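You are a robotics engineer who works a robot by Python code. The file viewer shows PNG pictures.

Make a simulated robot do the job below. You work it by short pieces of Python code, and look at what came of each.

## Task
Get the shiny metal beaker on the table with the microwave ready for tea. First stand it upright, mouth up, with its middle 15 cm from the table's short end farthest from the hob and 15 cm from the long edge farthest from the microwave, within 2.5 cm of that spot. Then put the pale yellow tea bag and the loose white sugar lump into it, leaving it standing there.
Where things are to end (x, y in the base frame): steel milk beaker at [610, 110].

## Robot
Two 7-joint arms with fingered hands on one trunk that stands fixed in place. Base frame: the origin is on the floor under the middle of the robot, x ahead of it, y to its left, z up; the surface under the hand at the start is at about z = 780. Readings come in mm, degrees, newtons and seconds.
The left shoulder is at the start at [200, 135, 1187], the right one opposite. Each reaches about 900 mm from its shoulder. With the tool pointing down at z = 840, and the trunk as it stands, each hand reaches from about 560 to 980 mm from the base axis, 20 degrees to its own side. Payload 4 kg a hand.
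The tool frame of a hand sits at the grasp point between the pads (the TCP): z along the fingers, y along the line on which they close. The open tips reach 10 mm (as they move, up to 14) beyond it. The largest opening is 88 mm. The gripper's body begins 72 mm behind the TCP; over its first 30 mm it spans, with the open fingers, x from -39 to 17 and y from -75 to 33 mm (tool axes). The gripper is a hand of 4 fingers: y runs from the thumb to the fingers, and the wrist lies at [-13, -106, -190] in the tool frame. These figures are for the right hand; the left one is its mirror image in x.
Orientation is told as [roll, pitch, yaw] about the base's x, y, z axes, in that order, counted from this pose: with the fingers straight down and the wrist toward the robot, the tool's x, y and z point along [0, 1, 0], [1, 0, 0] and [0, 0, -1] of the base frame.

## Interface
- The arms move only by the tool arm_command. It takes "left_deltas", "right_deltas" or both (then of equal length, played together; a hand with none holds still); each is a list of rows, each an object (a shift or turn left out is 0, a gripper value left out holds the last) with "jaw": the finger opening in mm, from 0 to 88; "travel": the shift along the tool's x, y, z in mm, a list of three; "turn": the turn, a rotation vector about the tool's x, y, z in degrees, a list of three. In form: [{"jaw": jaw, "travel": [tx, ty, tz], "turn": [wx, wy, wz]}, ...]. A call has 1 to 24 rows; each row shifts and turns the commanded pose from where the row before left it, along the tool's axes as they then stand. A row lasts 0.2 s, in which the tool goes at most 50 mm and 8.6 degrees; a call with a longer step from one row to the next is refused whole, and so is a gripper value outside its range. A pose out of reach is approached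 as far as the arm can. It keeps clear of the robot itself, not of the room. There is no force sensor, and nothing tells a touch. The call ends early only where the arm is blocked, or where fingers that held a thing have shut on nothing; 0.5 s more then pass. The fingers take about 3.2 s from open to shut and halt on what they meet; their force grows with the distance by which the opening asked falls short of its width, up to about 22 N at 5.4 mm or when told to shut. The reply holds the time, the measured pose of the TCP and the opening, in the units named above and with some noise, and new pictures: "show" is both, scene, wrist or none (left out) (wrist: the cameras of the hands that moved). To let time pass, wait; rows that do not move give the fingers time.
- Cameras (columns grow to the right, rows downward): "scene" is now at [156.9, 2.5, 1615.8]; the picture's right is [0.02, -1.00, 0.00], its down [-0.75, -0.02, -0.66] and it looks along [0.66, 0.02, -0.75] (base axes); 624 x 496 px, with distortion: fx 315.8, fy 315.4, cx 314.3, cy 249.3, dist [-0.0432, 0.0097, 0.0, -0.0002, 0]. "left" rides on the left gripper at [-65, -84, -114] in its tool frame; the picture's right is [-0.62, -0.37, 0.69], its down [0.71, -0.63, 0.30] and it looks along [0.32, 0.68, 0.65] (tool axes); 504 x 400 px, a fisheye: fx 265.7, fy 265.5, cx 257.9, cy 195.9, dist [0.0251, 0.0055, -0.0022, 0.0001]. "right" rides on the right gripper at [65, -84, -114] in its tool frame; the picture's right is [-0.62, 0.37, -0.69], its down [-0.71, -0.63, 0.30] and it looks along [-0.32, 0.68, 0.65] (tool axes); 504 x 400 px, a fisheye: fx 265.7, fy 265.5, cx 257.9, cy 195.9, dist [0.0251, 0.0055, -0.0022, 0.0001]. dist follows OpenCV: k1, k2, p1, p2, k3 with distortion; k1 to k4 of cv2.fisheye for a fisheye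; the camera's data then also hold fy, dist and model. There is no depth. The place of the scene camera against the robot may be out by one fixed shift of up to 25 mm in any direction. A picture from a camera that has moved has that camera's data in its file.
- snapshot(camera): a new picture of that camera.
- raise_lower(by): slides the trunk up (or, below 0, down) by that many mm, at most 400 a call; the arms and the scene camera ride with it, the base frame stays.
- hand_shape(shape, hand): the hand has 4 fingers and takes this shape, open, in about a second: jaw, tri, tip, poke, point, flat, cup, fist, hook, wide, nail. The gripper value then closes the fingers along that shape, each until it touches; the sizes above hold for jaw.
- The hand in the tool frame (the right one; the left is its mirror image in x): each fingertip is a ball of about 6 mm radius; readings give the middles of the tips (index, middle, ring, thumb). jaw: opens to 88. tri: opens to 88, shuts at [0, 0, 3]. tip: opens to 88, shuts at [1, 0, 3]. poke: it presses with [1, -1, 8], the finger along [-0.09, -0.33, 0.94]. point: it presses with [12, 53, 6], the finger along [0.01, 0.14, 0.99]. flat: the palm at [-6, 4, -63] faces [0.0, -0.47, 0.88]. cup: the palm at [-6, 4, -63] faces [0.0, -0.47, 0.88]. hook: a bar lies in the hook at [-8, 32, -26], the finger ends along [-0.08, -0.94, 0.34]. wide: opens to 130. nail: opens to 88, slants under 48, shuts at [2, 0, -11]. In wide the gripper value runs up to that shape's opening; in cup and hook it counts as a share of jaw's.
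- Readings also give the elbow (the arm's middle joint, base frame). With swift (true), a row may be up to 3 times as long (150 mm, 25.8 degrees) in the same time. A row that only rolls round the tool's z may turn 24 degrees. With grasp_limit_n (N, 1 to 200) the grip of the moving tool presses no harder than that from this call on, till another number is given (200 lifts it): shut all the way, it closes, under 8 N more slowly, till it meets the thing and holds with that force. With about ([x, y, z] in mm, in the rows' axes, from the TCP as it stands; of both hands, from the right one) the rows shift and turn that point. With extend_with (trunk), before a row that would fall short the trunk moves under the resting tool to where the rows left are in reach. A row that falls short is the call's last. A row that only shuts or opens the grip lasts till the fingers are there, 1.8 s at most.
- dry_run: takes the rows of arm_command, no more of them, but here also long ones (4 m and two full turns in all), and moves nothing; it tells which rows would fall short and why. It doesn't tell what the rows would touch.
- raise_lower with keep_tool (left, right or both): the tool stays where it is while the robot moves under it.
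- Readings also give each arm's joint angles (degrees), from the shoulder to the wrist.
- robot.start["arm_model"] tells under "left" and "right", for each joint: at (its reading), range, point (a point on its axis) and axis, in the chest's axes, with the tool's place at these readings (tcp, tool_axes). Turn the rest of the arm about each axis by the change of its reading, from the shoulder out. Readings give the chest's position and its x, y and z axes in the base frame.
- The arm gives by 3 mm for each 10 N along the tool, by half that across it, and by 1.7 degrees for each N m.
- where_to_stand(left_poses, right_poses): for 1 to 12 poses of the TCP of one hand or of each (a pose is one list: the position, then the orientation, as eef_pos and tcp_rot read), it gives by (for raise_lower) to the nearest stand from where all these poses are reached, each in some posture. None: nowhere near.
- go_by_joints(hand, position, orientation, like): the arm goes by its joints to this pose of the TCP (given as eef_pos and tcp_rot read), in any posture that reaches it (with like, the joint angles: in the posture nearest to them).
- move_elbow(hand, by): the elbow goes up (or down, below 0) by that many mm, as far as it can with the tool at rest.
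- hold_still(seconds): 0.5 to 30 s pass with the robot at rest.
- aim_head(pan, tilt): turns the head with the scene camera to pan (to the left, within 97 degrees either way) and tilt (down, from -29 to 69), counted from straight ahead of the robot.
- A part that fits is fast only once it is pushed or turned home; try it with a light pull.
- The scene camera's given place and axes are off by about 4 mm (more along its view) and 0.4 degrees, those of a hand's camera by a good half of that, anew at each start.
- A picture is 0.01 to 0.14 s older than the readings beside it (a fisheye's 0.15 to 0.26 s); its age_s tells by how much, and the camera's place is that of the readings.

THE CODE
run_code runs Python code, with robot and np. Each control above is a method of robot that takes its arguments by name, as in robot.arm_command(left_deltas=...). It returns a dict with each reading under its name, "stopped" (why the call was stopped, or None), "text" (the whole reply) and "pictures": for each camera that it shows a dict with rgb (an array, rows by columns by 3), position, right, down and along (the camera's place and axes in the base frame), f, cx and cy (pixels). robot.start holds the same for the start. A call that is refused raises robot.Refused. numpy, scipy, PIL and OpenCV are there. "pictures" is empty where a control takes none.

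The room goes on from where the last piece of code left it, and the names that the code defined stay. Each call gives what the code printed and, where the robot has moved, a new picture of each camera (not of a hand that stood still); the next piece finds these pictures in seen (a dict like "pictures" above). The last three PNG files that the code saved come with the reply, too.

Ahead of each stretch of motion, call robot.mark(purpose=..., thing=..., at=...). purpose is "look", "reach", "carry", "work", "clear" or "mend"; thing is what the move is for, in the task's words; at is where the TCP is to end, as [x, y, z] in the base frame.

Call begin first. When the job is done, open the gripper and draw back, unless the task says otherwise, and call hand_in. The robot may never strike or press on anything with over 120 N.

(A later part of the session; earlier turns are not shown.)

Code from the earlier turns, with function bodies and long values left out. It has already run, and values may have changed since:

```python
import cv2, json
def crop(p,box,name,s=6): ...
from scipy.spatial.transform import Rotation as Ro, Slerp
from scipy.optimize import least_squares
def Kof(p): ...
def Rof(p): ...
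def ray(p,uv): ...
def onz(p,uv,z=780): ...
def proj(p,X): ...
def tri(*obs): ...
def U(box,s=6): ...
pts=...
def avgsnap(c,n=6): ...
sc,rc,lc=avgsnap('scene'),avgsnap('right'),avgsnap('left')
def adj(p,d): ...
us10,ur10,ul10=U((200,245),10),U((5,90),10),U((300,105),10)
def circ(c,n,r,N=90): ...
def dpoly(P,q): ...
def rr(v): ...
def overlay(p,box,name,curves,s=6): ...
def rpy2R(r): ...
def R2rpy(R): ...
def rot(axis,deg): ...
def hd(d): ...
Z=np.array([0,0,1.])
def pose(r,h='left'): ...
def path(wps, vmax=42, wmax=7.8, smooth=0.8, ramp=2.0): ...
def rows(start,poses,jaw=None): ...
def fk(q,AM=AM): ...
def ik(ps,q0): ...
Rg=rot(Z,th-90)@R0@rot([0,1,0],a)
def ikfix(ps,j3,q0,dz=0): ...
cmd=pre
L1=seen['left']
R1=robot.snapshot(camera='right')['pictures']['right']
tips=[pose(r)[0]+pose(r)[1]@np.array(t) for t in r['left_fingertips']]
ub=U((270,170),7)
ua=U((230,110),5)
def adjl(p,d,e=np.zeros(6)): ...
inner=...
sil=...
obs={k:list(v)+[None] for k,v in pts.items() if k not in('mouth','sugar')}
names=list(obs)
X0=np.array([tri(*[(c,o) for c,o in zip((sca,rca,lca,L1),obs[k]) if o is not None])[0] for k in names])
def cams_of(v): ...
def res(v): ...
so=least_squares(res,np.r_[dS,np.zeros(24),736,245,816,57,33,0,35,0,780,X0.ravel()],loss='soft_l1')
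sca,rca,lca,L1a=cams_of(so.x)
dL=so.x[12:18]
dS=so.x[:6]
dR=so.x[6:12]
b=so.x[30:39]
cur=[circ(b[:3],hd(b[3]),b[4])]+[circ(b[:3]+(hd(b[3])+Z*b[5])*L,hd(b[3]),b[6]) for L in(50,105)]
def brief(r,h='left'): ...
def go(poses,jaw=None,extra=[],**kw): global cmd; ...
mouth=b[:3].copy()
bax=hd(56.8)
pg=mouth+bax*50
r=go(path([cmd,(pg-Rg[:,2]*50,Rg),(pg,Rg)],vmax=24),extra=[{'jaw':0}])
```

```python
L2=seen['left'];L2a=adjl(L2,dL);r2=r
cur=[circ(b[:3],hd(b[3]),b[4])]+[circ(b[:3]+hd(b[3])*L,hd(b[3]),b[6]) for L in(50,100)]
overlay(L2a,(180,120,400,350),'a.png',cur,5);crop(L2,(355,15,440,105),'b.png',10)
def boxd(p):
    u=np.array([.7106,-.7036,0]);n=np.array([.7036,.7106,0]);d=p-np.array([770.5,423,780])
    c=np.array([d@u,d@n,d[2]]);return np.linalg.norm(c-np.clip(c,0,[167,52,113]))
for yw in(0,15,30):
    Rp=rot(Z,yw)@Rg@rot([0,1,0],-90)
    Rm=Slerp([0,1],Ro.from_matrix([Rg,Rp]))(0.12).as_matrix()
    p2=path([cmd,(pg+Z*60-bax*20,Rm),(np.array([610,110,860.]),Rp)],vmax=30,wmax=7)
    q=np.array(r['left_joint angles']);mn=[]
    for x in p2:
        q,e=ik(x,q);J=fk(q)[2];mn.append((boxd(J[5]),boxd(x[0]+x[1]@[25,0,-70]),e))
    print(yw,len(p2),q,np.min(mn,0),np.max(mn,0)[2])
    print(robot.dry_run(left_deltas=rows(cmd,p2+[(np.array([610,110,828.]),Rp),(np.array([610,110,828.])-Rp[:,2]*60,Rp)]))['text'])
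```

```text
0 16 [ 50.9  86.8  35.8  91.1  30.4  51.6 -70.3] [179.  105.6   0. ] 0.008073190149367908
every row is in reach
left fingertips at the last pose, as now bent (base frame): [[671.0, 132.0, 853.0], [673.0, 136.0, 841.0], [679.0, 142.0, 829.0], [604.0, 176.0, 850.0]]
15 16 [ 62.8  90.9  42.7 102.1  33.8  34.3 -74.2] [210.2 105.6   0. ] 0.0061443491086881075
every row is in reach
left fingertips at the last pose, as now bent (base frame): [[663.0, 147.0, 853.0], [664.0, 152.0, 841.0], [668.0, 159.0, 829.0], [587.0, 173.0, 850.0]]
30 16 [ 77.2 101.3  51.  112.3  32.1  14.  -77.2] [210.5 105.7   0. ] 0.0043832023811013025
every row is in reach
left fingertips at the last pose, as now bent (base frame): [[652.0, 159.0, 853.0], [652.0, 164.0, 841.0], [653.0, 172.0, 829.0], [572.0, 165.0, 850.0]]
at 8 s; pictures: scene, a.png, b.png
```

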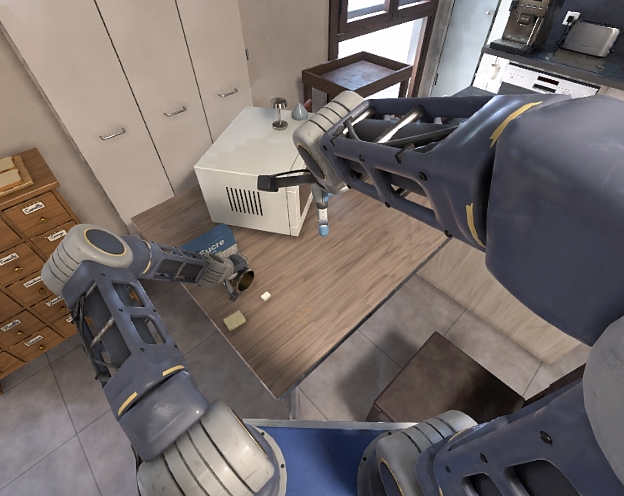

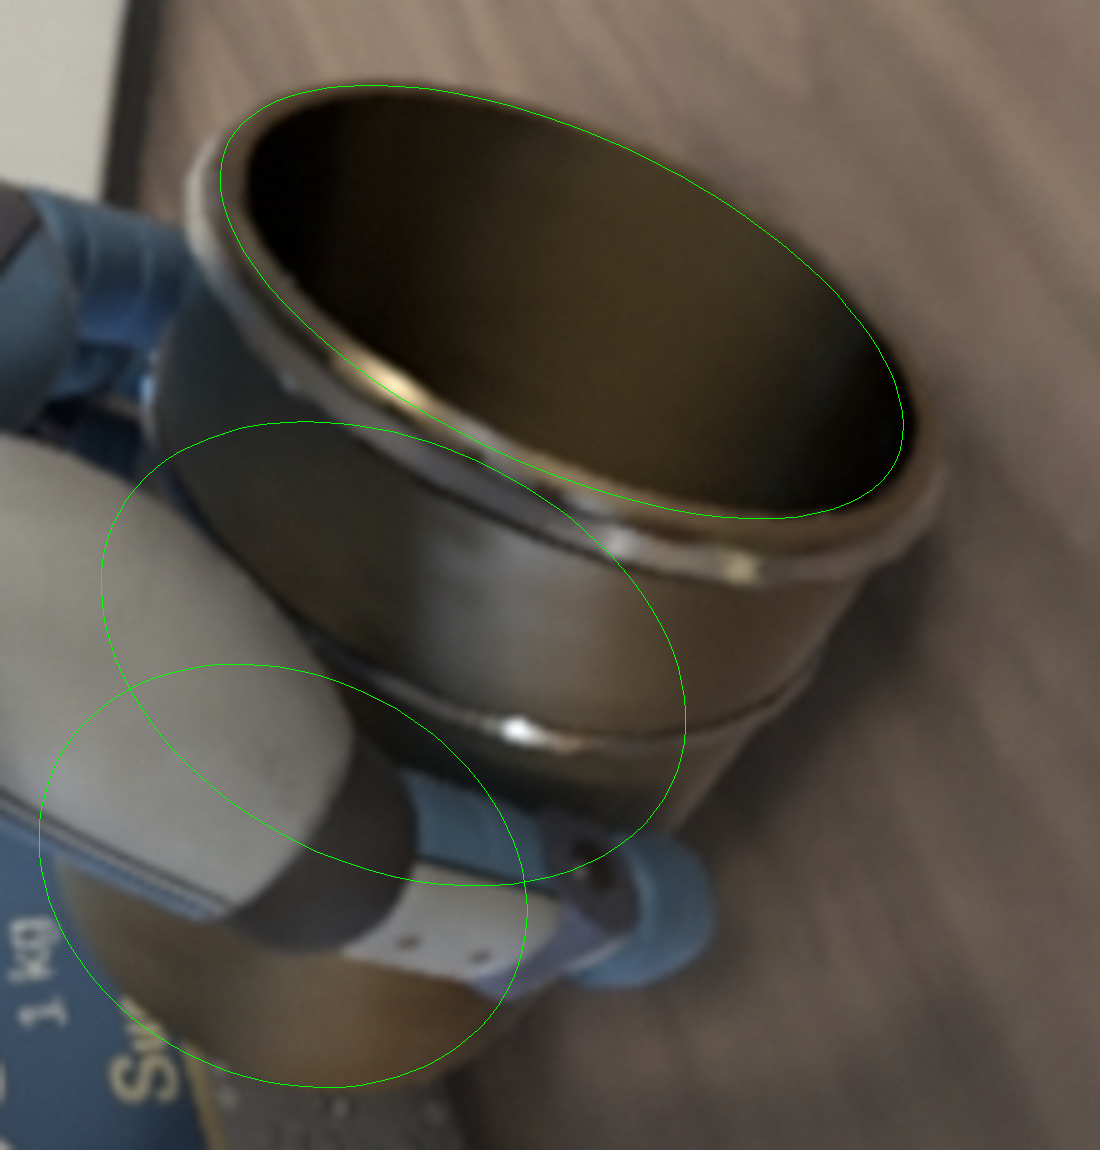

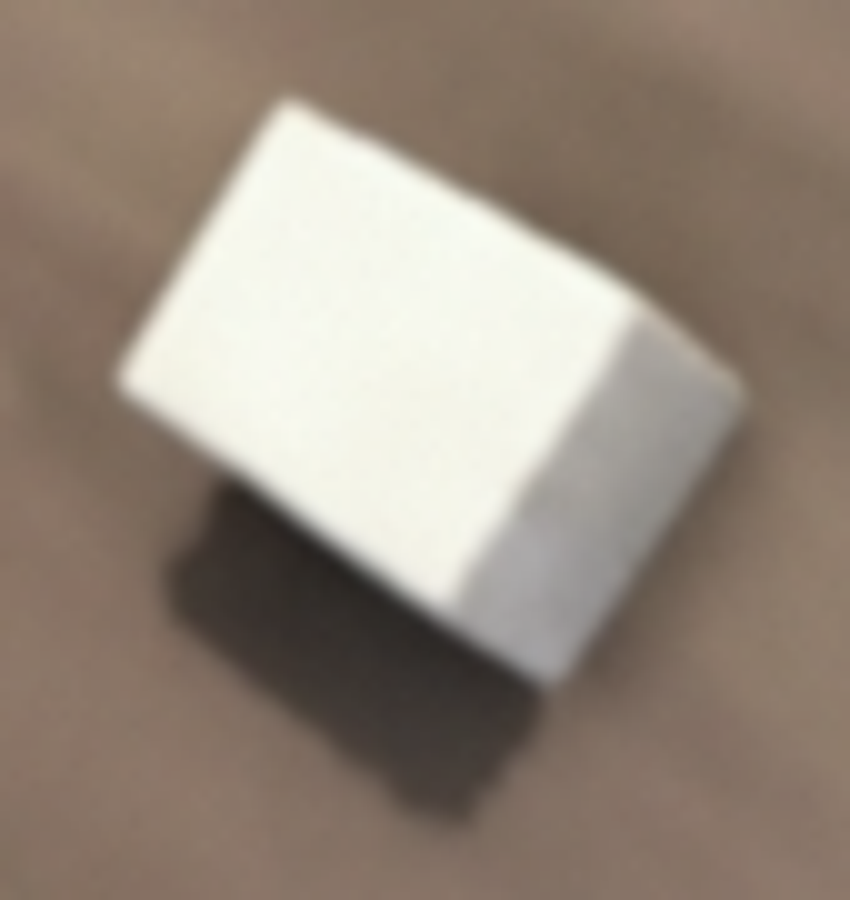

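```python
Rp=rot(Z,8)@Rg@rot([0,1,0],-90)
base_t=Rg.T@(mouth+bax*100-pg)
pp=np.array([610,110,780.])-Rp@base_t;print(pp)
Rm=Slerp([0,1],Ro.from_matrix([Rg,Rp]))(0.1).as_matrix()
robot.mark(purpose="carry",thing="shiny metal beaker",at=pp.round(1).tolist())
p2=path([cmd,(pg+Z*60-bax*20,Rm),(pp+Z*42,Rp),(pp+Z*18,Rp)],vmax=28,wmax=7)
print(len(p2))
r=go(p2)
```

```text
[607.8 105.8 830. ]
17
t 11.9 stopped None
  eef_pos [609.0, 106.1, 846.5]
  tcp_rot [-68.0, 0.2, -25.0]
  grip_width 67.9
  fingertips [[-5.1, 38.8, 2.8], [9.4, 39.4, 3.1], [23.1, 40.5, 0.6], [-0.4, -41.4, 2.8]]
  joint angles [56.5, 89.9, 38.6, 96.1, 32.6, 42.5, -73.1]
  elbow [422.9, 423.5, 1161.8]
  chest [201.1, -0.5, 1186.0] cmd [607.8 105.8 848. ] [-68.   0. -25.]
at 12 s; pictures: scene, left
```

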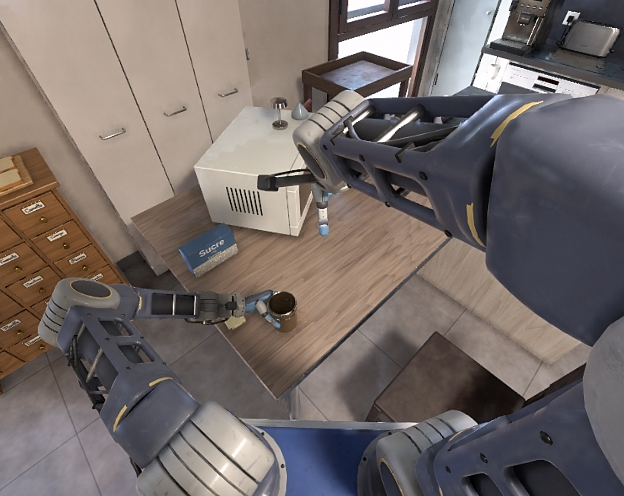

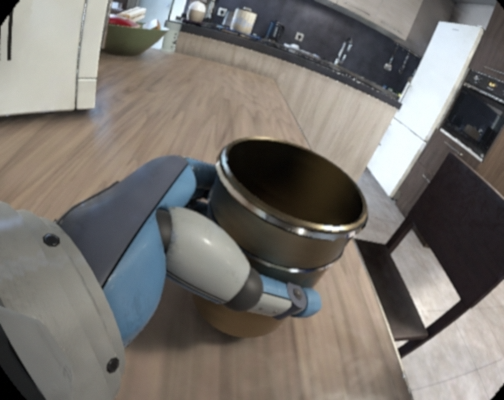

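```python
L3=seen['left'];L3a=adjl(L3,dL);S3=adj(seen['scene'],dS);R3=adj(robot.snapshot(camera='right')['pictures']['right'],dR)
c0=np.array([610,110,797.])
cur=[circ(c0+Z*100,Z,34.5),circ(c0,Z,34.5),circ(c0+Z*73,Z,36.5)]
overlay(L3a,(180,120,400,350),'a.png',cur,5);overlay(S3,(245,275,315,345),'b.png',cur,12)
uv=proj(R3,c0+Z*50)[0].astype(int);overlay(R3,(uv[0]-45,uv[1]-45,uv[0]+45,uv[1]+45),'c.png',cur,10)
```

```text
at 12 s; pictures: a.png, b.png, c.png
```

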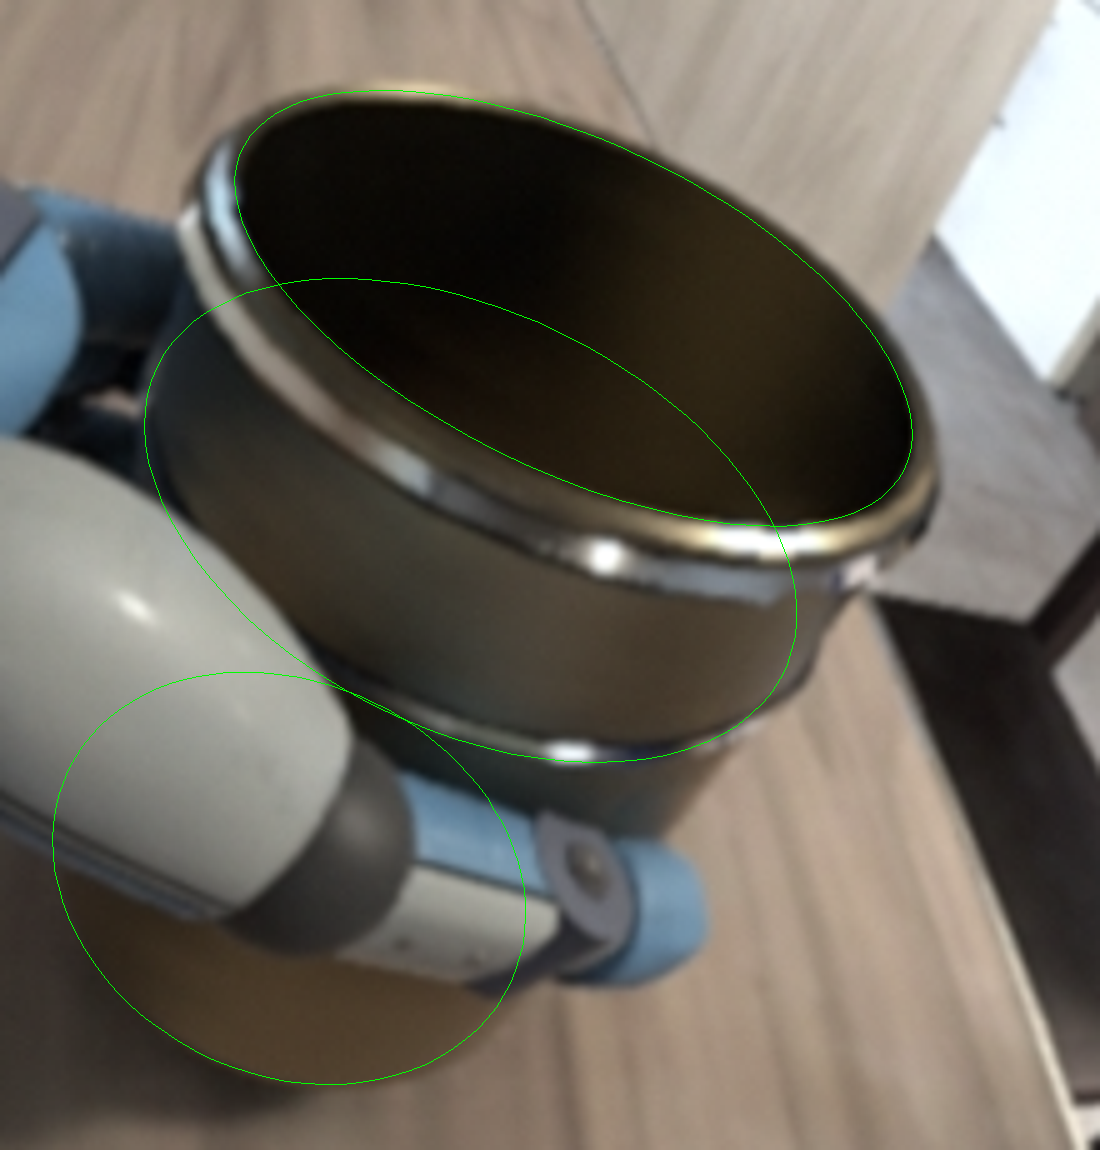

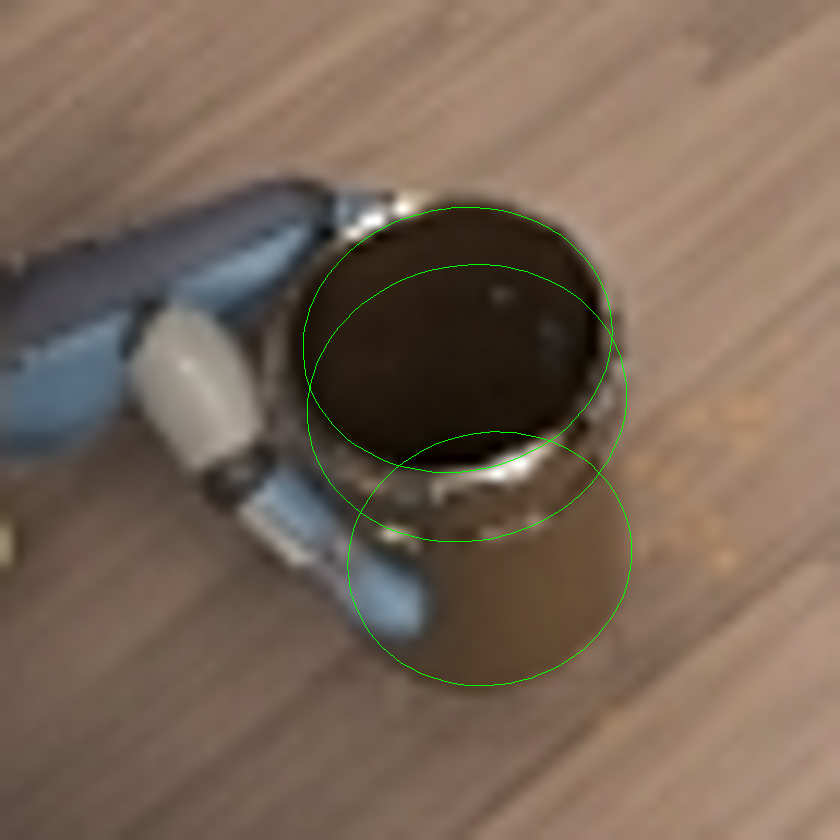

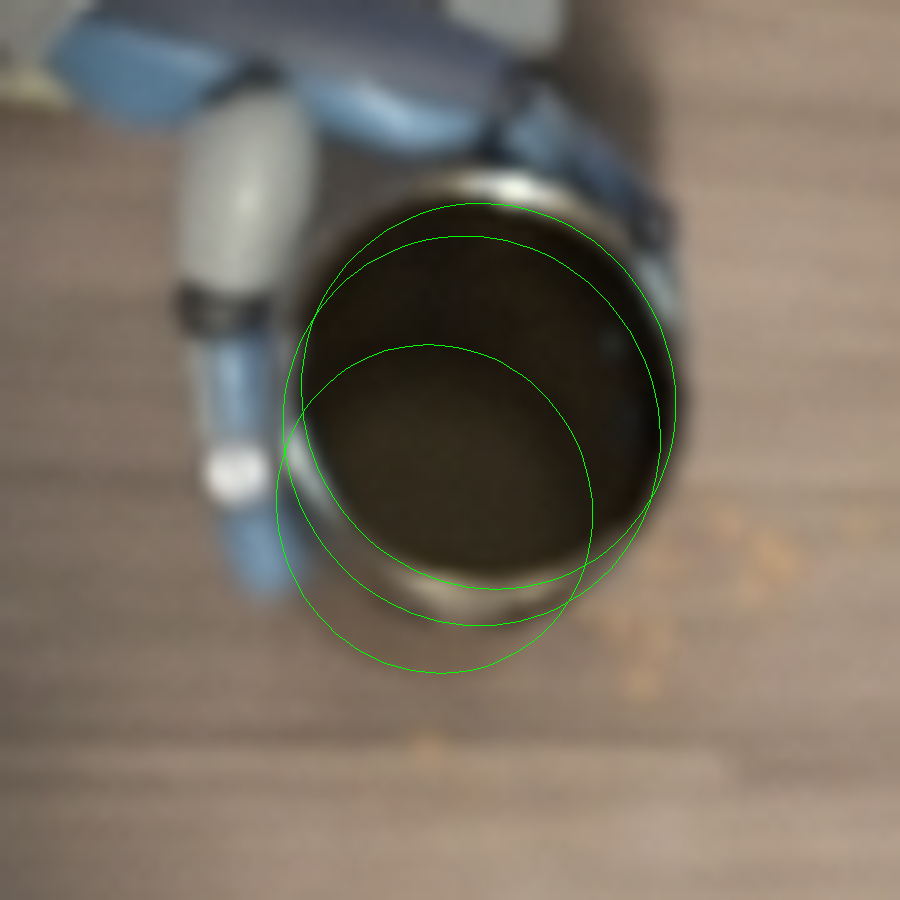

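```python
uc=U((355,15),10)
s_top2=[uc(*x) for x in[(287,95),(114,382),(445,608),(640,298)]];s_bot2=[uc(553,692),uc(750,398)]
s_top1=[ua(*x) for x in[(1007,53),(940,138),(1050,250),(1124,163)]];s_bot1=[ua(1068,260),ua(1139,178)]
for a_,b_ in zip(s_top1+s_bot1,s_top2+s_bot2): print(*tri((L1a,a_),(L2a,b_)),onz(L2a,b_,792),onz(L2a,b_,780))
Rt=rpy2R([38,0,-53.5]);pt=np.array([602,254,787.])
pre_t=(pt-Rt[:,2]*25+Z*45,Rt)
p3=path([(pp,Rp),(pp-Rp[:,2]*75,Rp),pre_t],vmax=28,wmax=8)
print(len(p3))
Rd=rpy2R([-38,0,-40])
print(robot.dry_run(left_deltas=rows(cmd,[(pp,Rp)]+p3[::2]+[pre_t,(pt,Rt),(pt+Z*100,rpy2R([15,0,-50])),(np.array([610,110,930.]),Rd),(np.array([610,110,890.]),Rd)]))['text'])
q=np.array(r['left_joint angles'])
for x in p3+[(pt,Rt)]:
    q,e=ik(x,q);print(x[0],q,'cam',x[0]+x[1]@[-65,-84,-114],'wr',fk(q)[2][5],'d',min(np.hypot(*(x[0]+x[1]@t-[610,110,0])[:2]) for t in[[-5,49,2],[23,50,0],[0,-50,0]]).round())
```

```text
[706.7 165.5 789.1] [0.1 0.1] [704.6 167.8 792. ] [712.6 158.5 780. ]
[718.9 178.6 789. ] [0. 0.] [716.4 180.5 792. ] [726.  172.8 780. ]
[698.4 196.4 790.5] [0.3 0.3] [697.7 197.2 792. ] [705.  191.5 780. ]
[687.1 183.5 790. ] [0.5 0.5] [686.6 184.7 792. ] [692.6 177.5 780. ]
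[699.8 196.5 778.7] [0. 0.] [692.4 202.2 792. ] [699.  197.1 780. ]
[687.8 183.7 779. ] [0.1 0.1] [681.9 190.8 792. ] [687.3 184.2 780. ]
19
every row is in reach
left fingertips at the last pose, as now bent (base frame): [[636.0, 81.0, 891.0], [643.0, 89.0, 882.0], [653.0, 98.0, 876.0], [578.0, 135.0, 888.0]]
[610.5 111.4 832.5] [ 55.9  91.8  37.8  93.   31.9  43.9 -73.4] cam [568.7 220.6 935.5] wr [590.7 319.9 891.9] d 49.0
[618.3 128.2 840. ] [ 55.9  90.5  37.3  91.   31.5  46.8 -71.7] cam [576.5 237.4 943. ] wr [598.6 336.7 899.5] d 51.0
[627.8 149.5 849.3] [ 55.9  88.9  36.8  88.3  30.8  50.2 -69.9] cam [585.6 258.  952.8] wr [608.1 357.6 910.2] d 62.0
[633.2 165.7 855.5] [ 56.2  87.1  36.5  87.4  29.8  51.  -70.1] cam [588.8 270.7 961.7] wr [613.4 371.5 923.5] d 73.0
[632.8 174.8 857.3] [ 56.9  84.7  36.8  89.4  28.3  48.  -73.1] cam [583.2 272.  968.5] wr [612.  375.  940.1] d 75.0
[629.8 180.6 857.1] [ 58.   82.2  37.5  93.   26.5  42.8 -77.3] cam [573.2 267.8 973.1] wr [606.2 372.2 957.6] d 74.0
[626.5 186.  856.7] [ 59.3  79.8  38.5  97.   24.7  37.  -81.7] cam [562.1 262.7 976. ] wr [598.4 367.1 974. ] d 73.0
[623.2 191.3 856.2] [ 60.8  77.8  39.7 101.   22.9  30.8 -86. ] cam [550.5 257.5 977.1] wr [588.9 360.5 988.8] d 72.0
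[619.8 196.7 855.8] [ 62.4  76.2  41.1 105.2  20.8  24.3 -90.2] cam [538.6 252.4 976.5] wr [ 577.9  352.6 1001.7] d 72.0
[616.5 202.  855.3] [ 64.2  75.   42.6 109.3  18.5  17.4 -94.1] cam [526.5 247.6 974.1] wr [ 565.6  343.7 1012.5] d 72.0
[613.1 207.4 854.9] [ 66.   74.3  44.1 113.5  15.7  10.2 -97.9] cam [514.4 243.4 969.9] wr [ 552.   333.9 1021.1] d 73.0
[609.7 212.7 854.4] [  67.7   73.9   45.4  117.5   12.5    2.9 -101.3] cam [502.5 239.8 964.1] wr [ 537.5  323.7 1027.2] d 74.0
[606.4 218.1 854. ] [  69.3   73.9   46.2  121.4    8.9   -4.5 -104.6] cam [490.9 237.  956.8] wr [ 522.1  313.1 1030.7] d 76.0
[603.  223.4 853.5] [  70.6   74.3   46.6  125.     4.9  -12.  -107.8] cam [479.7 235.3 947.9] wr [ 506.1  302.6 1031.6] d 78.0
[599.7 228.8 853.1] [  71.6   74.9   46.3  128.4    0.6  -19.5 -111. ] cam [469.1 234.6 937.8] wr [ 489.7  292.4 1029.8] d 82.0
[596.3 234.1 852.6] [  72.3   75.8   45.4  131.4   -4.   -27.  -114.4] cam [459.2 235.1 926.6] wr [ 473.2  282.8 1025.4] d 85.0
[593.  239.5 852.2] [  72.7   77.1   43.9  133.9   -8.8  -34.5 -118.1] cam [450.2 237.  914.4] wr [ 456.8  274.1 1018.4] d 89.0
[590.5 243.5 851.8] [  73.    78.3   42.5  135.5  -12.6  -39.9 -121.2] cam [444.  239.2 904.8] wr [ 444.6  268.2 1011.5] d 93.0
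[589.6 244.8 851.7] [  73.    78.7   41.9  135.9  -13.9  -41.7 -122.2] cam [442.1 240.2 901.5] wr [ 440.6  266.4 1008.9] d 94.0
[602. 254. 787.] [  72.2   88.3   38.4  125.9  -19.9  -39.3 -122.8] cam [454.4 249.3 836.8] wr [453.  275.6 944.2] d 105.0
at 12 s; pictures: scene
```

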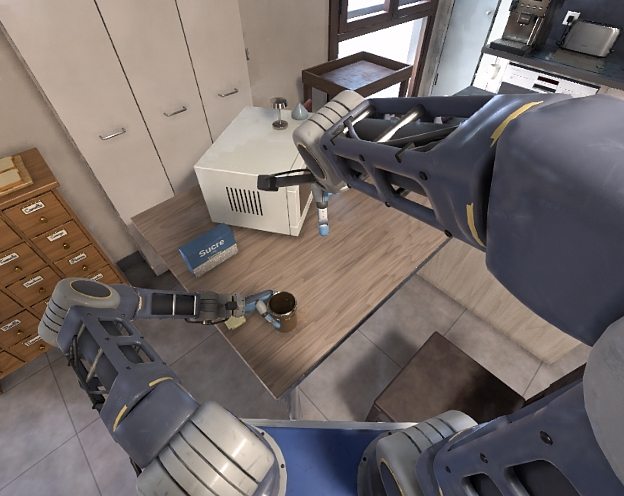

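```python
pp2=pp.copy();pp2[2]=828.5
robot.mark(purpose="carry",thing="shiny metal beaker",at=pp2.round(1).tolist())
r=go([(pp2+Z*h,Rp) for h in(14,8,4,1.5,0)])
robot.mark(purpose="clear",thing="shiny metal beaker",at=(pp2-Rp[:,2]*75).round(1).tolist())
r=robot.arm_command(left_deltas=[{'jaw':88}]);brief(r)
```

```text
t 13.2 stopped None
  eef_pos [607.6, 107.4, 830.5]
  tcp_rot [-68.0, 0.0, -25.1]
  grip_width 67.4
  fingertips [[-5.6, 38.1, 4.1], [9.4, 39.4, 3.1], [22.9, 39.5, 0.6], [-1.1, -40.8, 2.7]]
  joint angles [55.9, 92.3, 37.9, 93.5, 31.9, 43.3, -73.8]
  elbow [420.8, 420.7, 1143.9]
  chest [201.0, -0.6, 1186.1] cmd [607.8 105.8 828.5] [-68.   0. -25.]
t 14.6 stopped None
  eef_pos [608.1, 106.8, 828.3]
  tcp_rot [-67.9, 0.1, -24.9]
  grip_width 87.9
  fingertips [[-4.9, 49.7, 1.8], [9.1, 49.3, 2.7], [23.4, 49.8, 1.2], [-0.1, -50.5, 1.2]]
  joint angles [55.9, 92.2, 37.8, 93.5, 31.9, 43.2, -73.8]
  elbow [420.8, 420.7, 1143.9]
  chest [201.1, -0.6, 1186.0] cmd [607.8 105.8 828.5] [-68.   0. -25.]
at 15 s; pictures: scene, left
```

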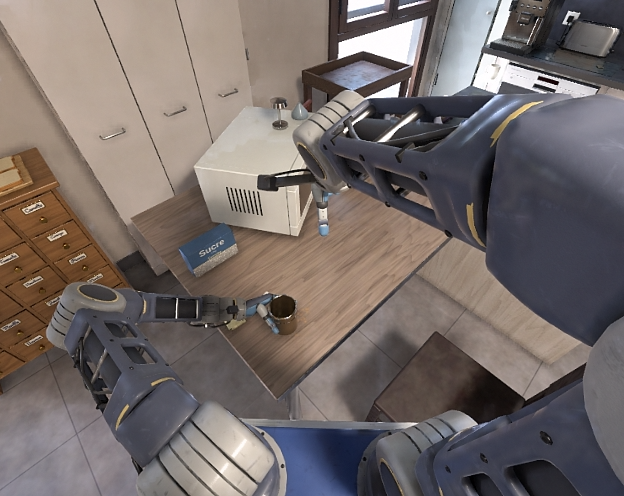

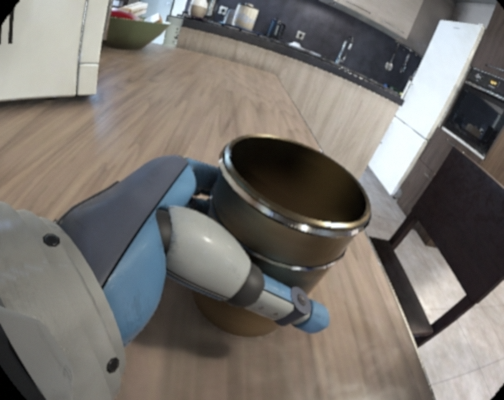

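```python
L4=seen['left'];r4=r
p3=path([cmd,(pp2-Rp[:,2]*75,Rp),pre_t],vmax=28,wmax=8.3)
robot.mark(purpose="reach",thing="pale yellow tea bag",at=pt.tolist())
r=go(p3)
r=robot.hand_shape(shape='tip',hand='left');brief(r)
```

```text
t 18.5 stopped None
  eef_pos [590.4, 244.6, 852.0]
  tcp_rot [37.7, 0.0, -53.3]
  grip_width 87.9
  fingertips [[-4.9, 49.7, 1.8], [9.1, 49.3, 2.7], [23.4, 49.8, 1.2], [-0.1, -50.5, 1.2]]
  joint angles [74.2, 79.5, 43.3, 136.1, -12.0, -41.4, -124.8]
  elbow [324.1, 474.3, 1223.7]
  chest [200.9, -0.5, 1186.1] cmd [589.6 244.8 851.7] [ 38.    0.  -53.5]
t 19.4 stopped None
  eef_pos [590.3, 245.1, 851.8]
  tcp_rot [37.6, 0.0, -53.3]
  grip_width 88.0
  fingertips [[-0.7, 49.0, 1.8], [6.9, -2.9, -38.5], [20.6, -6.2, -43.4], [-0.1, -50.5, 1.2]]
  joint angles [74.2, 79.5, 43.2, 136.1, -11.9, -41.2, -124.7]
  elbow [324.1, 474.3, 1223.7]
  chest [200.9, -0.5, 1186.1] cmd [589.6 244.8 851.7] [ 38.    0.  -53.5]
at 19 s; pictures: scene, left
```

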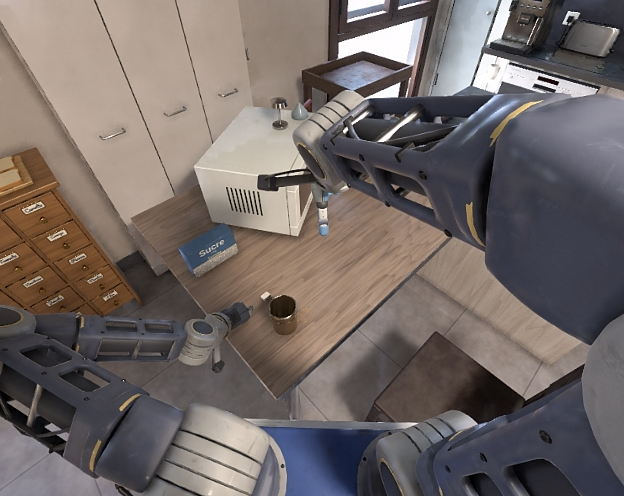

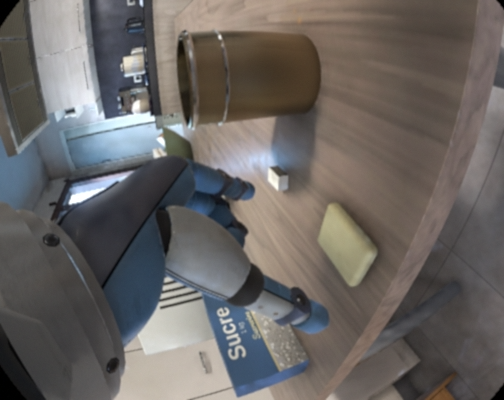

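```python
L5=seen['left'];L5a=adjl(L5,dL);r5=r
T=np.array([[646.5,255.3],[610.5,225.9],[579.1,269.5],[614.8,297.4],[646.5,255.3]])
crop(L5,(300,190,400,300),'a.png',10)
overlay(L5a,(250,150,400,300),'b.png',[np.c_[T,np.full(5,790)],np.c_[T,np.full(5,780)],np.array([[706.5,165.7,790.3],[718.5,179,790.3],[698.6,196.4,790.3],[687.1,183.5,790.3],[706.5,165.7,790.3],[706.5,165.7,779.3],[687.1,183.5,779.3]])],7)
c0=np.array([610,110,780.])
overlay(L5a,(165,10,335,145),'c.png',[circ(c0+Z*100,Z,34.5),circ(c0,Z,33),circ(c0+Z*73,Z,36.5)],6)
```

```text
at 19 s; pictures: a.png, b.png, c.png
```

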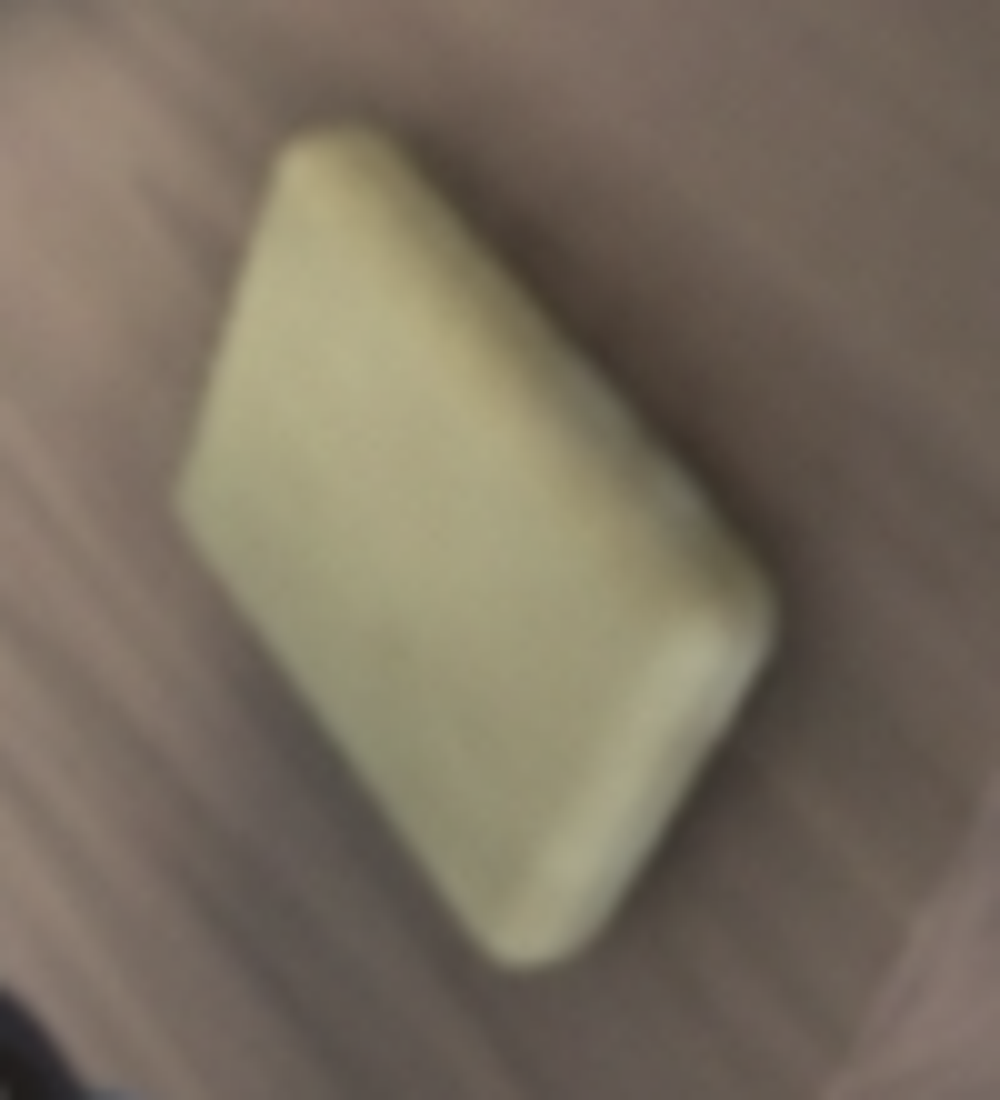

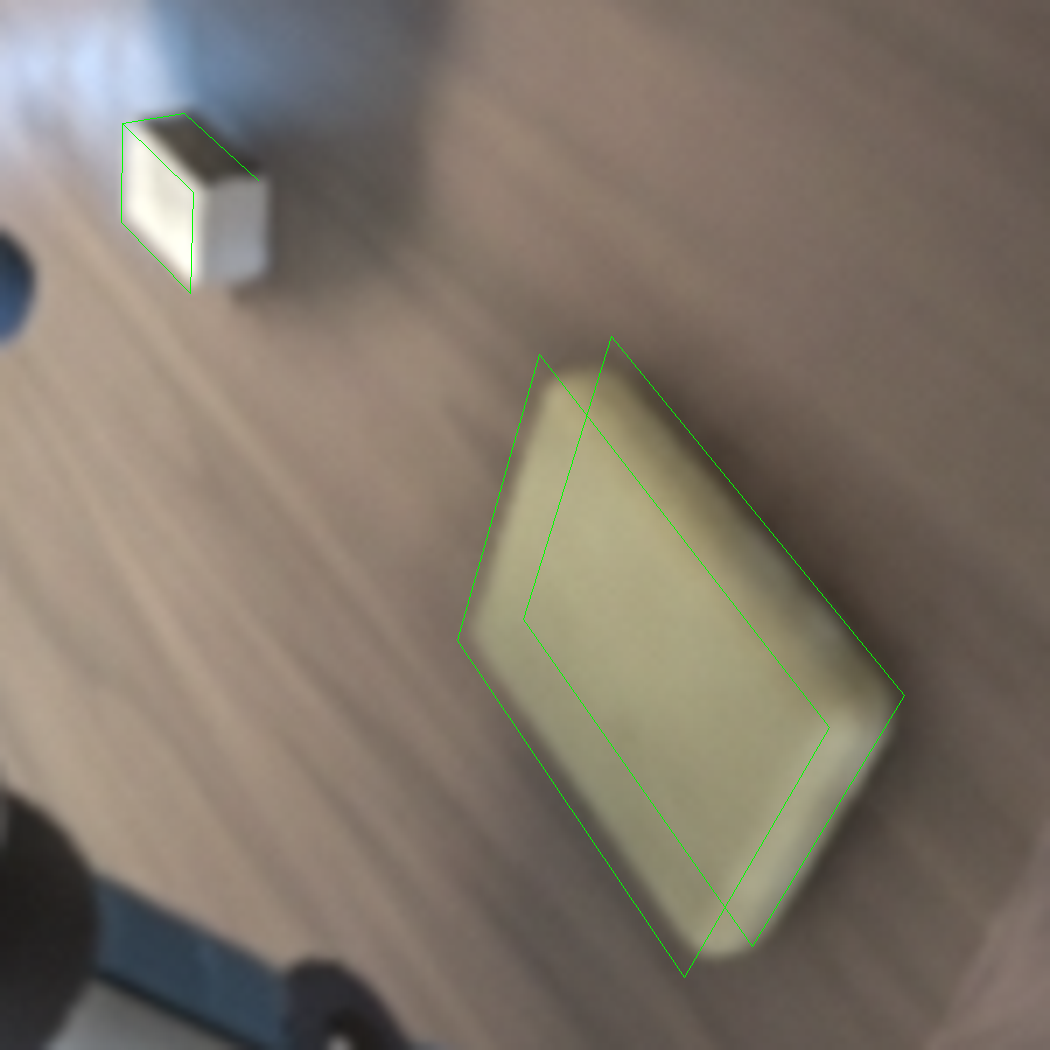

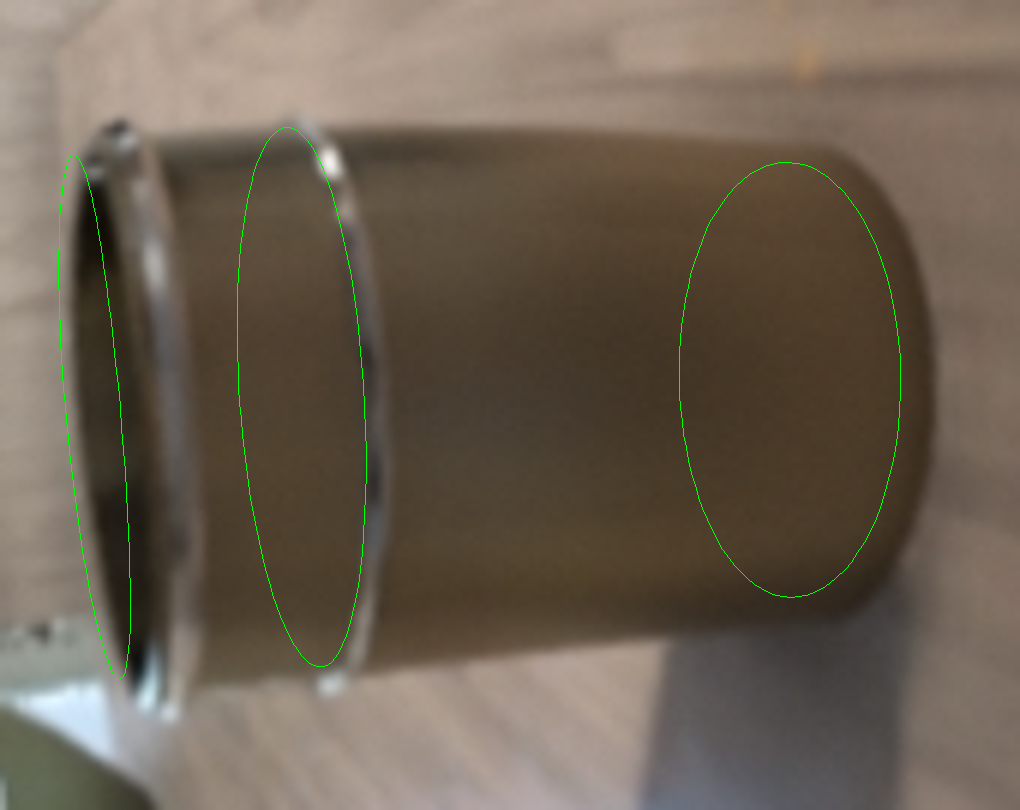

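```python
ud=U((300,190),10);ue=U((250,150),7);uf=U((165,10),6)
tea_sil=[ud(*x) for x in[(280,160),(245,270),(210,380),(180,480),(215,565),(300,690),(390,820),(470,935),(520,970),(585,945),(650,840),(720,730),(778,620),(740,540),(650,430),(560,330),(470,230),(395,140),(340,122)]]
s5={0:ue(130,122),1:ue(126,219),2:ue(197,287),3:ue(201,188),6:ue(266,274),7:ue(267,177),4:ue(191,111)}
s1=dict(zip([0,1,2,3,6,7],s_top1+s_bot1));s2_=dict(zip([0,1,2,3,6,7],s_top2+s_bot2))
def boxpts(c,yaw,l,w,z0,z1):
    u,v=hd(yaw),hd(yaw+90);c=np.r_[c[:2],0]
    return np.array([c+u*l/2*i+v*w/2*j+Z*z for z in(z1,z0) for i,j in((1,-1),(1,1),(-1,1),(-1,-1))])
sph=np.array([[np.cos(t)*np.cos(p_),np.sin(t)*np.cos(p_),np.sin(p_)] for t in np.linspace(0,2*np.pi,16,endpoint=False) for p_ in np.linspace(-np.pi/2,np.pi/2,9)])
from scipy.spatial import ConvexHull
def hulld(P,qs):
    e=ConvexHull(P).equations;return list((np.array(qs)@e[:,:2].T+e[:,2]).max(1))
tea_far=[[us10(*x) for x in[(310,697),(425,705),(385,810),(268,800)]],[ur10(*x) for x in[(210,760),(308,885),(170,968),(72,840)]],[ul10(*x) for x in[(750,495),(818,600),(725,703),(657,595)]]]
n0=len(so.x)
def res2(w):
    v=w[:n0];e=w[n0:];r=list(res(v));cams=cams_of(v);zt=v[38]
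    c2=adjl(L2,v[12:18],e[:6]);c5=adjl(L5,v[12:18],e[6:12]);sg=np.array([1,1,1,.1,.1,.1])
    r+=list(e[:6]/sg/.6)+list(e[6:12]/sg/.6)
    s=e[12:18];B=boxpts(s[:2],s[2],s[3],s[4],zt,zt+s[5])
    for c,o in((cams[3],s1),(c2,s2_),(c5,s5)):
        for k,q in o.items(): r+=list((proj(c,B[k])[0]-q)/.6)
    for c,q in zip(cams,pts['sugar']): r+=list((proj(c,B.mean(0)+Z*2)[0]-q)/.6)
    t=e[18:25];rr_=t[6];B=boxpts(t[:2],t[2],t[3]-2*rr_,t[4]-2*rr_,zt+rr_,zt+t[5]-rr_);B=(B[:,None]+sph*rr_).reshape(-1,3)
    r+=list(np.array(hulld(proj(c5,B),tea_sil))/.6)
    for c,q in zip(cams,tea_far): r+=list(np.array(hulld(proj(c,B),q))/.5)
    r.append((rr_-3)/1)
    return np.array(r)
so2=least_squares(res2,np.r_[so.x,np.zeros(12),702,181,-42,27,18,11,612,262,-53,55,45,9,3],loss='soft_l1',max_nfev=40)
w=so2.x;e=w[n0:]
print(so2.cost,w[:30].reshape(5,6).round(2).tolist(),w[30:39],e[:12].round(2).tolist(),'sugar',e[12:18],'tea',e[18:25])
sd=np.sqrt(np.diag(np.linalg.pinv(so2.jac.T@so2.jac)));print(sd[12:18],sd[38],sd[n0+12:])
dL=w[12:18];dS=w[:6];dR=w[6:12];zt=w[38];sug=e[12:18];tea=e[18:25]
L5a=adjl(L5,dL,e[6:12])
S5=adj(seen['scene'],dS);R5=adj(robot.snapshot(camera='right')['pictures']['right'],dR)
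c0=np.array([610,111.5,zt]);cur=[circ(c0+Z*100,Z,34),circ(c0,Z,35),circ(c0+Z*73,Z,37)]
overlay(L5a,(165,10,335,145),'a.png',cur,5);overlay(adjl(L4,dL),(180,120,400,350),'b.png',cur,4)
uv=proj(R5,c0+Z*50)[0].astype(int);overlay(R5,(uv[0]-35,uv[1]-35,uv[0]+35,uv[1]+35),'c.png',cur,10)
```

```text
34.07998428020619 [[-0.16, 8.71, 11.45, 0.12, -0.17, 0.25], [1.86, -0.82, -0.14, -0.27, -0.11, -0.03], [1.04, 1.54, -1.14, 0.04, 0.08, 0.02], [-0.06, 0.0, 0.1, 0.01, -0.0, -0.01], [-0.12, -0.0, -0.42, -0.01, 0.02, 0.0]] [738.4 244.7 815.7  56.8  35.    0.   35.8  -0.  778.7] [-0.16, -0.08, 0.09, -0.01, 0.0, -0.0, 0.17, 0.14, 0.13, 0.01, -0.01, 0.0] sugar [703.1 182.1 -42.7  25.7  17.5  10.9] tea [614.4 263.9 -51.7  54.8  44.8  10.6   3. ]
[1.5 1.6 1.7 0.1 0.1 0.1] 1.740122756885388 [1.7 1.7 0.5 0.4 0.3 0.4 1.7 1.5 0.7 0.8 1.  0.8 0.9]
at 19 s; pictures: a.png, b.png, c.png
```

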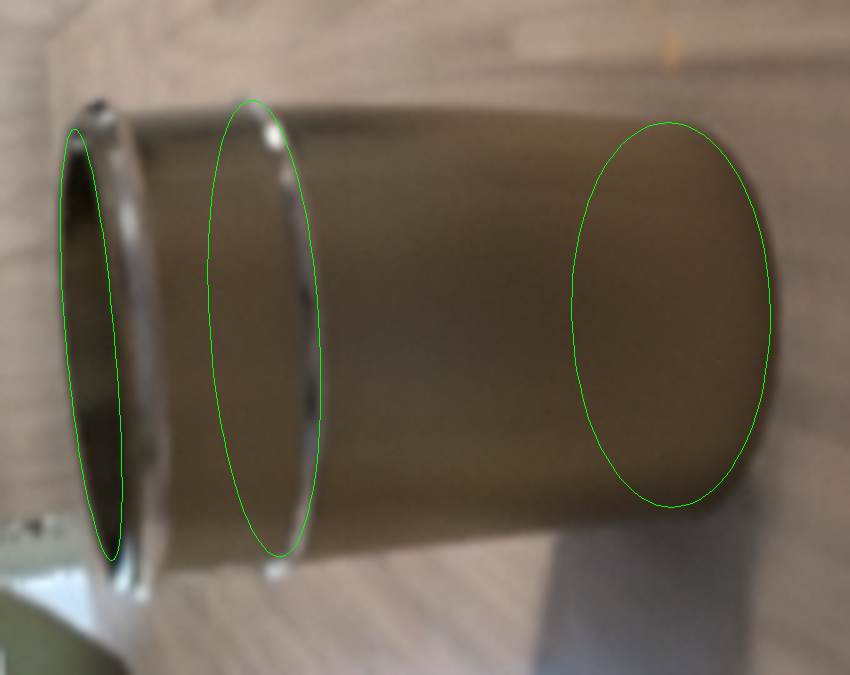

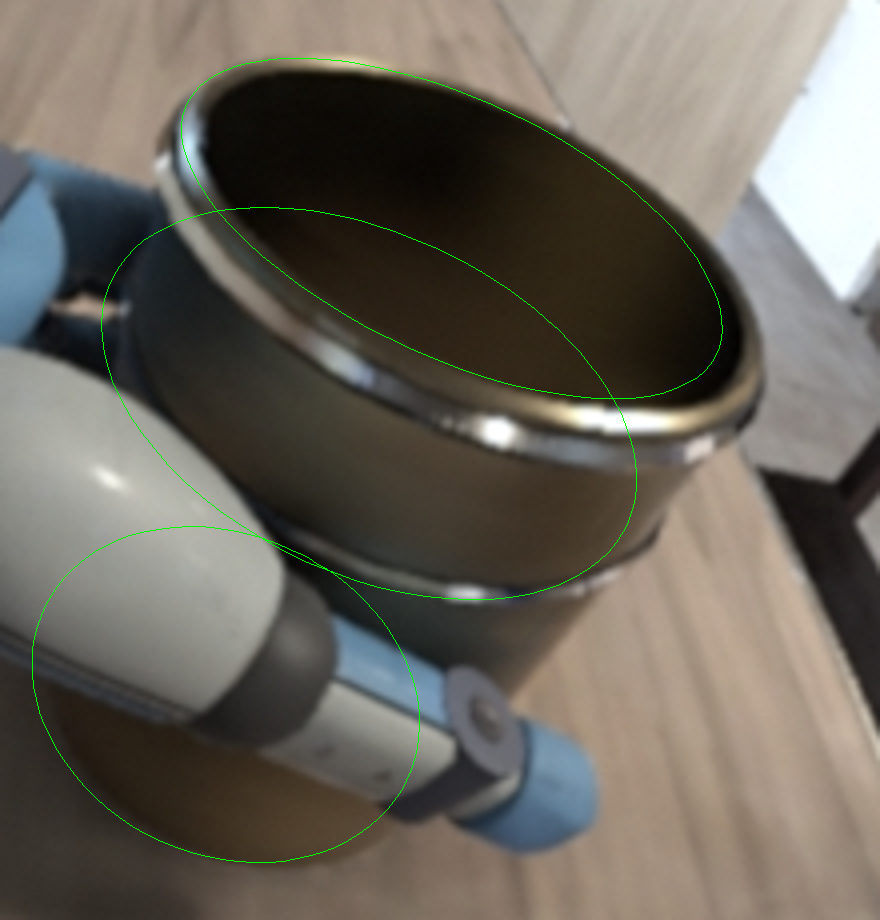

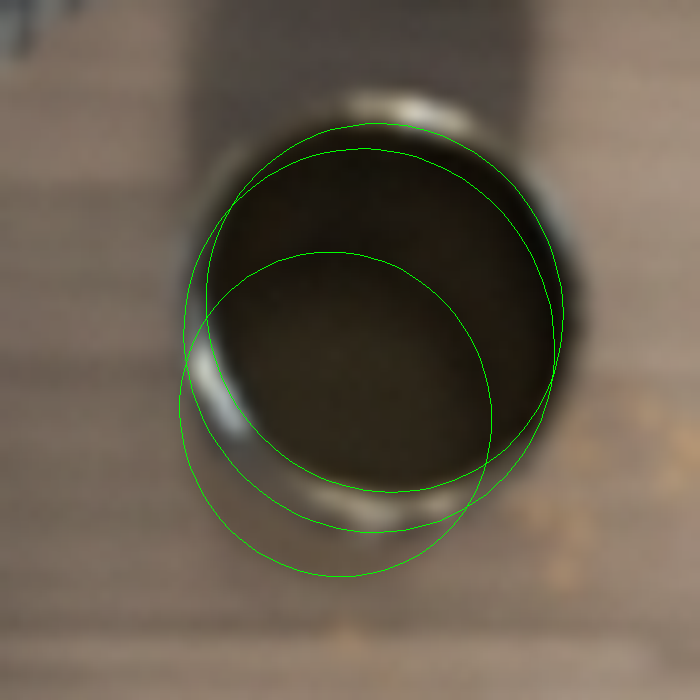

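```python
def tipcur(cam,raw,tips):
    Rc=np.array([[-0.6219,-0.3675,0.6916],[0.7124,-0.6322,0.3048],[0.3252,0.6822,0.6548]]).T
    out=[]
    p,R=raw
    for t in tips:
        X=p+R@np.array(t);out.append(circ(X,X-cam['position'],6))
    return out
for Lx,rx in((L1,None),(L2,r2),(L4,r4),(L5,r5)):
    if rx is None: continue
    p,R=pose(rx);print(R.T@(Lx['position']-p),(R.T@Rof(Lx)).T.round(4).tolist())
p,R=pose(r5)
overlay(L5a,(215,165,265,215),'a.png',tipcur(L5a,(p,R),[r5['left_fingertips'][0]]),14)
overlay(L5a,(290,290,340,340),'b.png',tipcur(L5a,(p,R),[r5['left_fingertips'][3]]),14)
```

```text
[ -65.2  -83.9 -114.4] [[-0.6178, -0.3702, 0.6937], [0.7168, -0.6279, 0.3033], [0.3233, 0.6847, 0.6532]]
[ -64.5  -83.3 -113.2] [[-0.6219, -0.369, 0.6909], [0.7131, -0.6314, 0.3046], [0.3238, 0.682, 0.6558]]
[ -67.1  -85.2 -115.3] [[-0.6193, -0.3682, 0.6935], [0.7147, -0.6302, 0.3034], [0.3252, 0.6836, 0.6535]]
at 19 s; pictures: a.png, b.png
```

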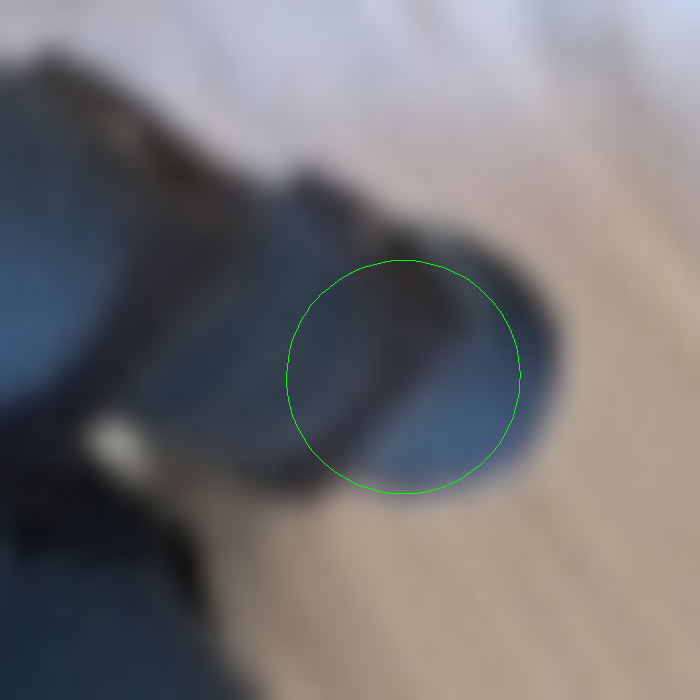

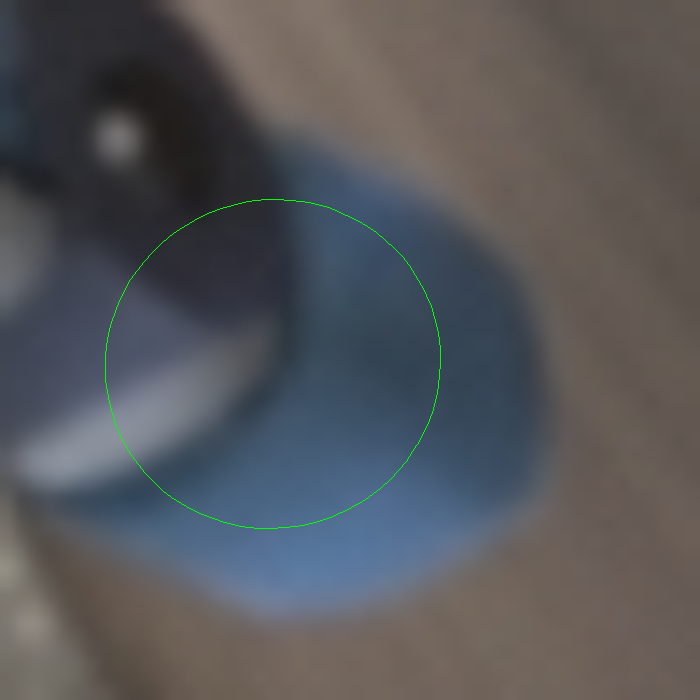

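```python
Rt=rpy2R([38,0,-52])
pt=np.r_[tea[:2],788.]-hd(38)*10.5+Rt[:,1]*0.8-np.array([.7,.6,0]);print(pt)
robot.mark(purpose="reach",thing="pale yellow tea bag",at=pt.round(1).tolist())
r=go(path([cmd,(pt+Z*18,Rt),(pt,Rt)],vmax=17),jaw=72)
```

```text
[605.9 256.2 788. ]
t 21.1 stopped None
  eef_pos [605.4, 256.3, 788.6]
  tcp_rot [37.8, -0.3, -52.1]
  grip_width 71.4
  fingertips [[-0.2, 40.7, 3.5], [7.0, -2.8, -39.0], [21.3, -5.5, -46.1], [0.7, -42.8, 3.5]]
  joint angles [73.3, 89.0, 40.0, 125.9, -17.3, -39.5, -125.0]
  elbow [324.4, 473.9, 1164.2]
  chest [202.9, 0.1, 1185.9] cmd [605.9 256.2 788. ] [ 38.   0. -52.]
at 21 s; pictures: scene, left
```

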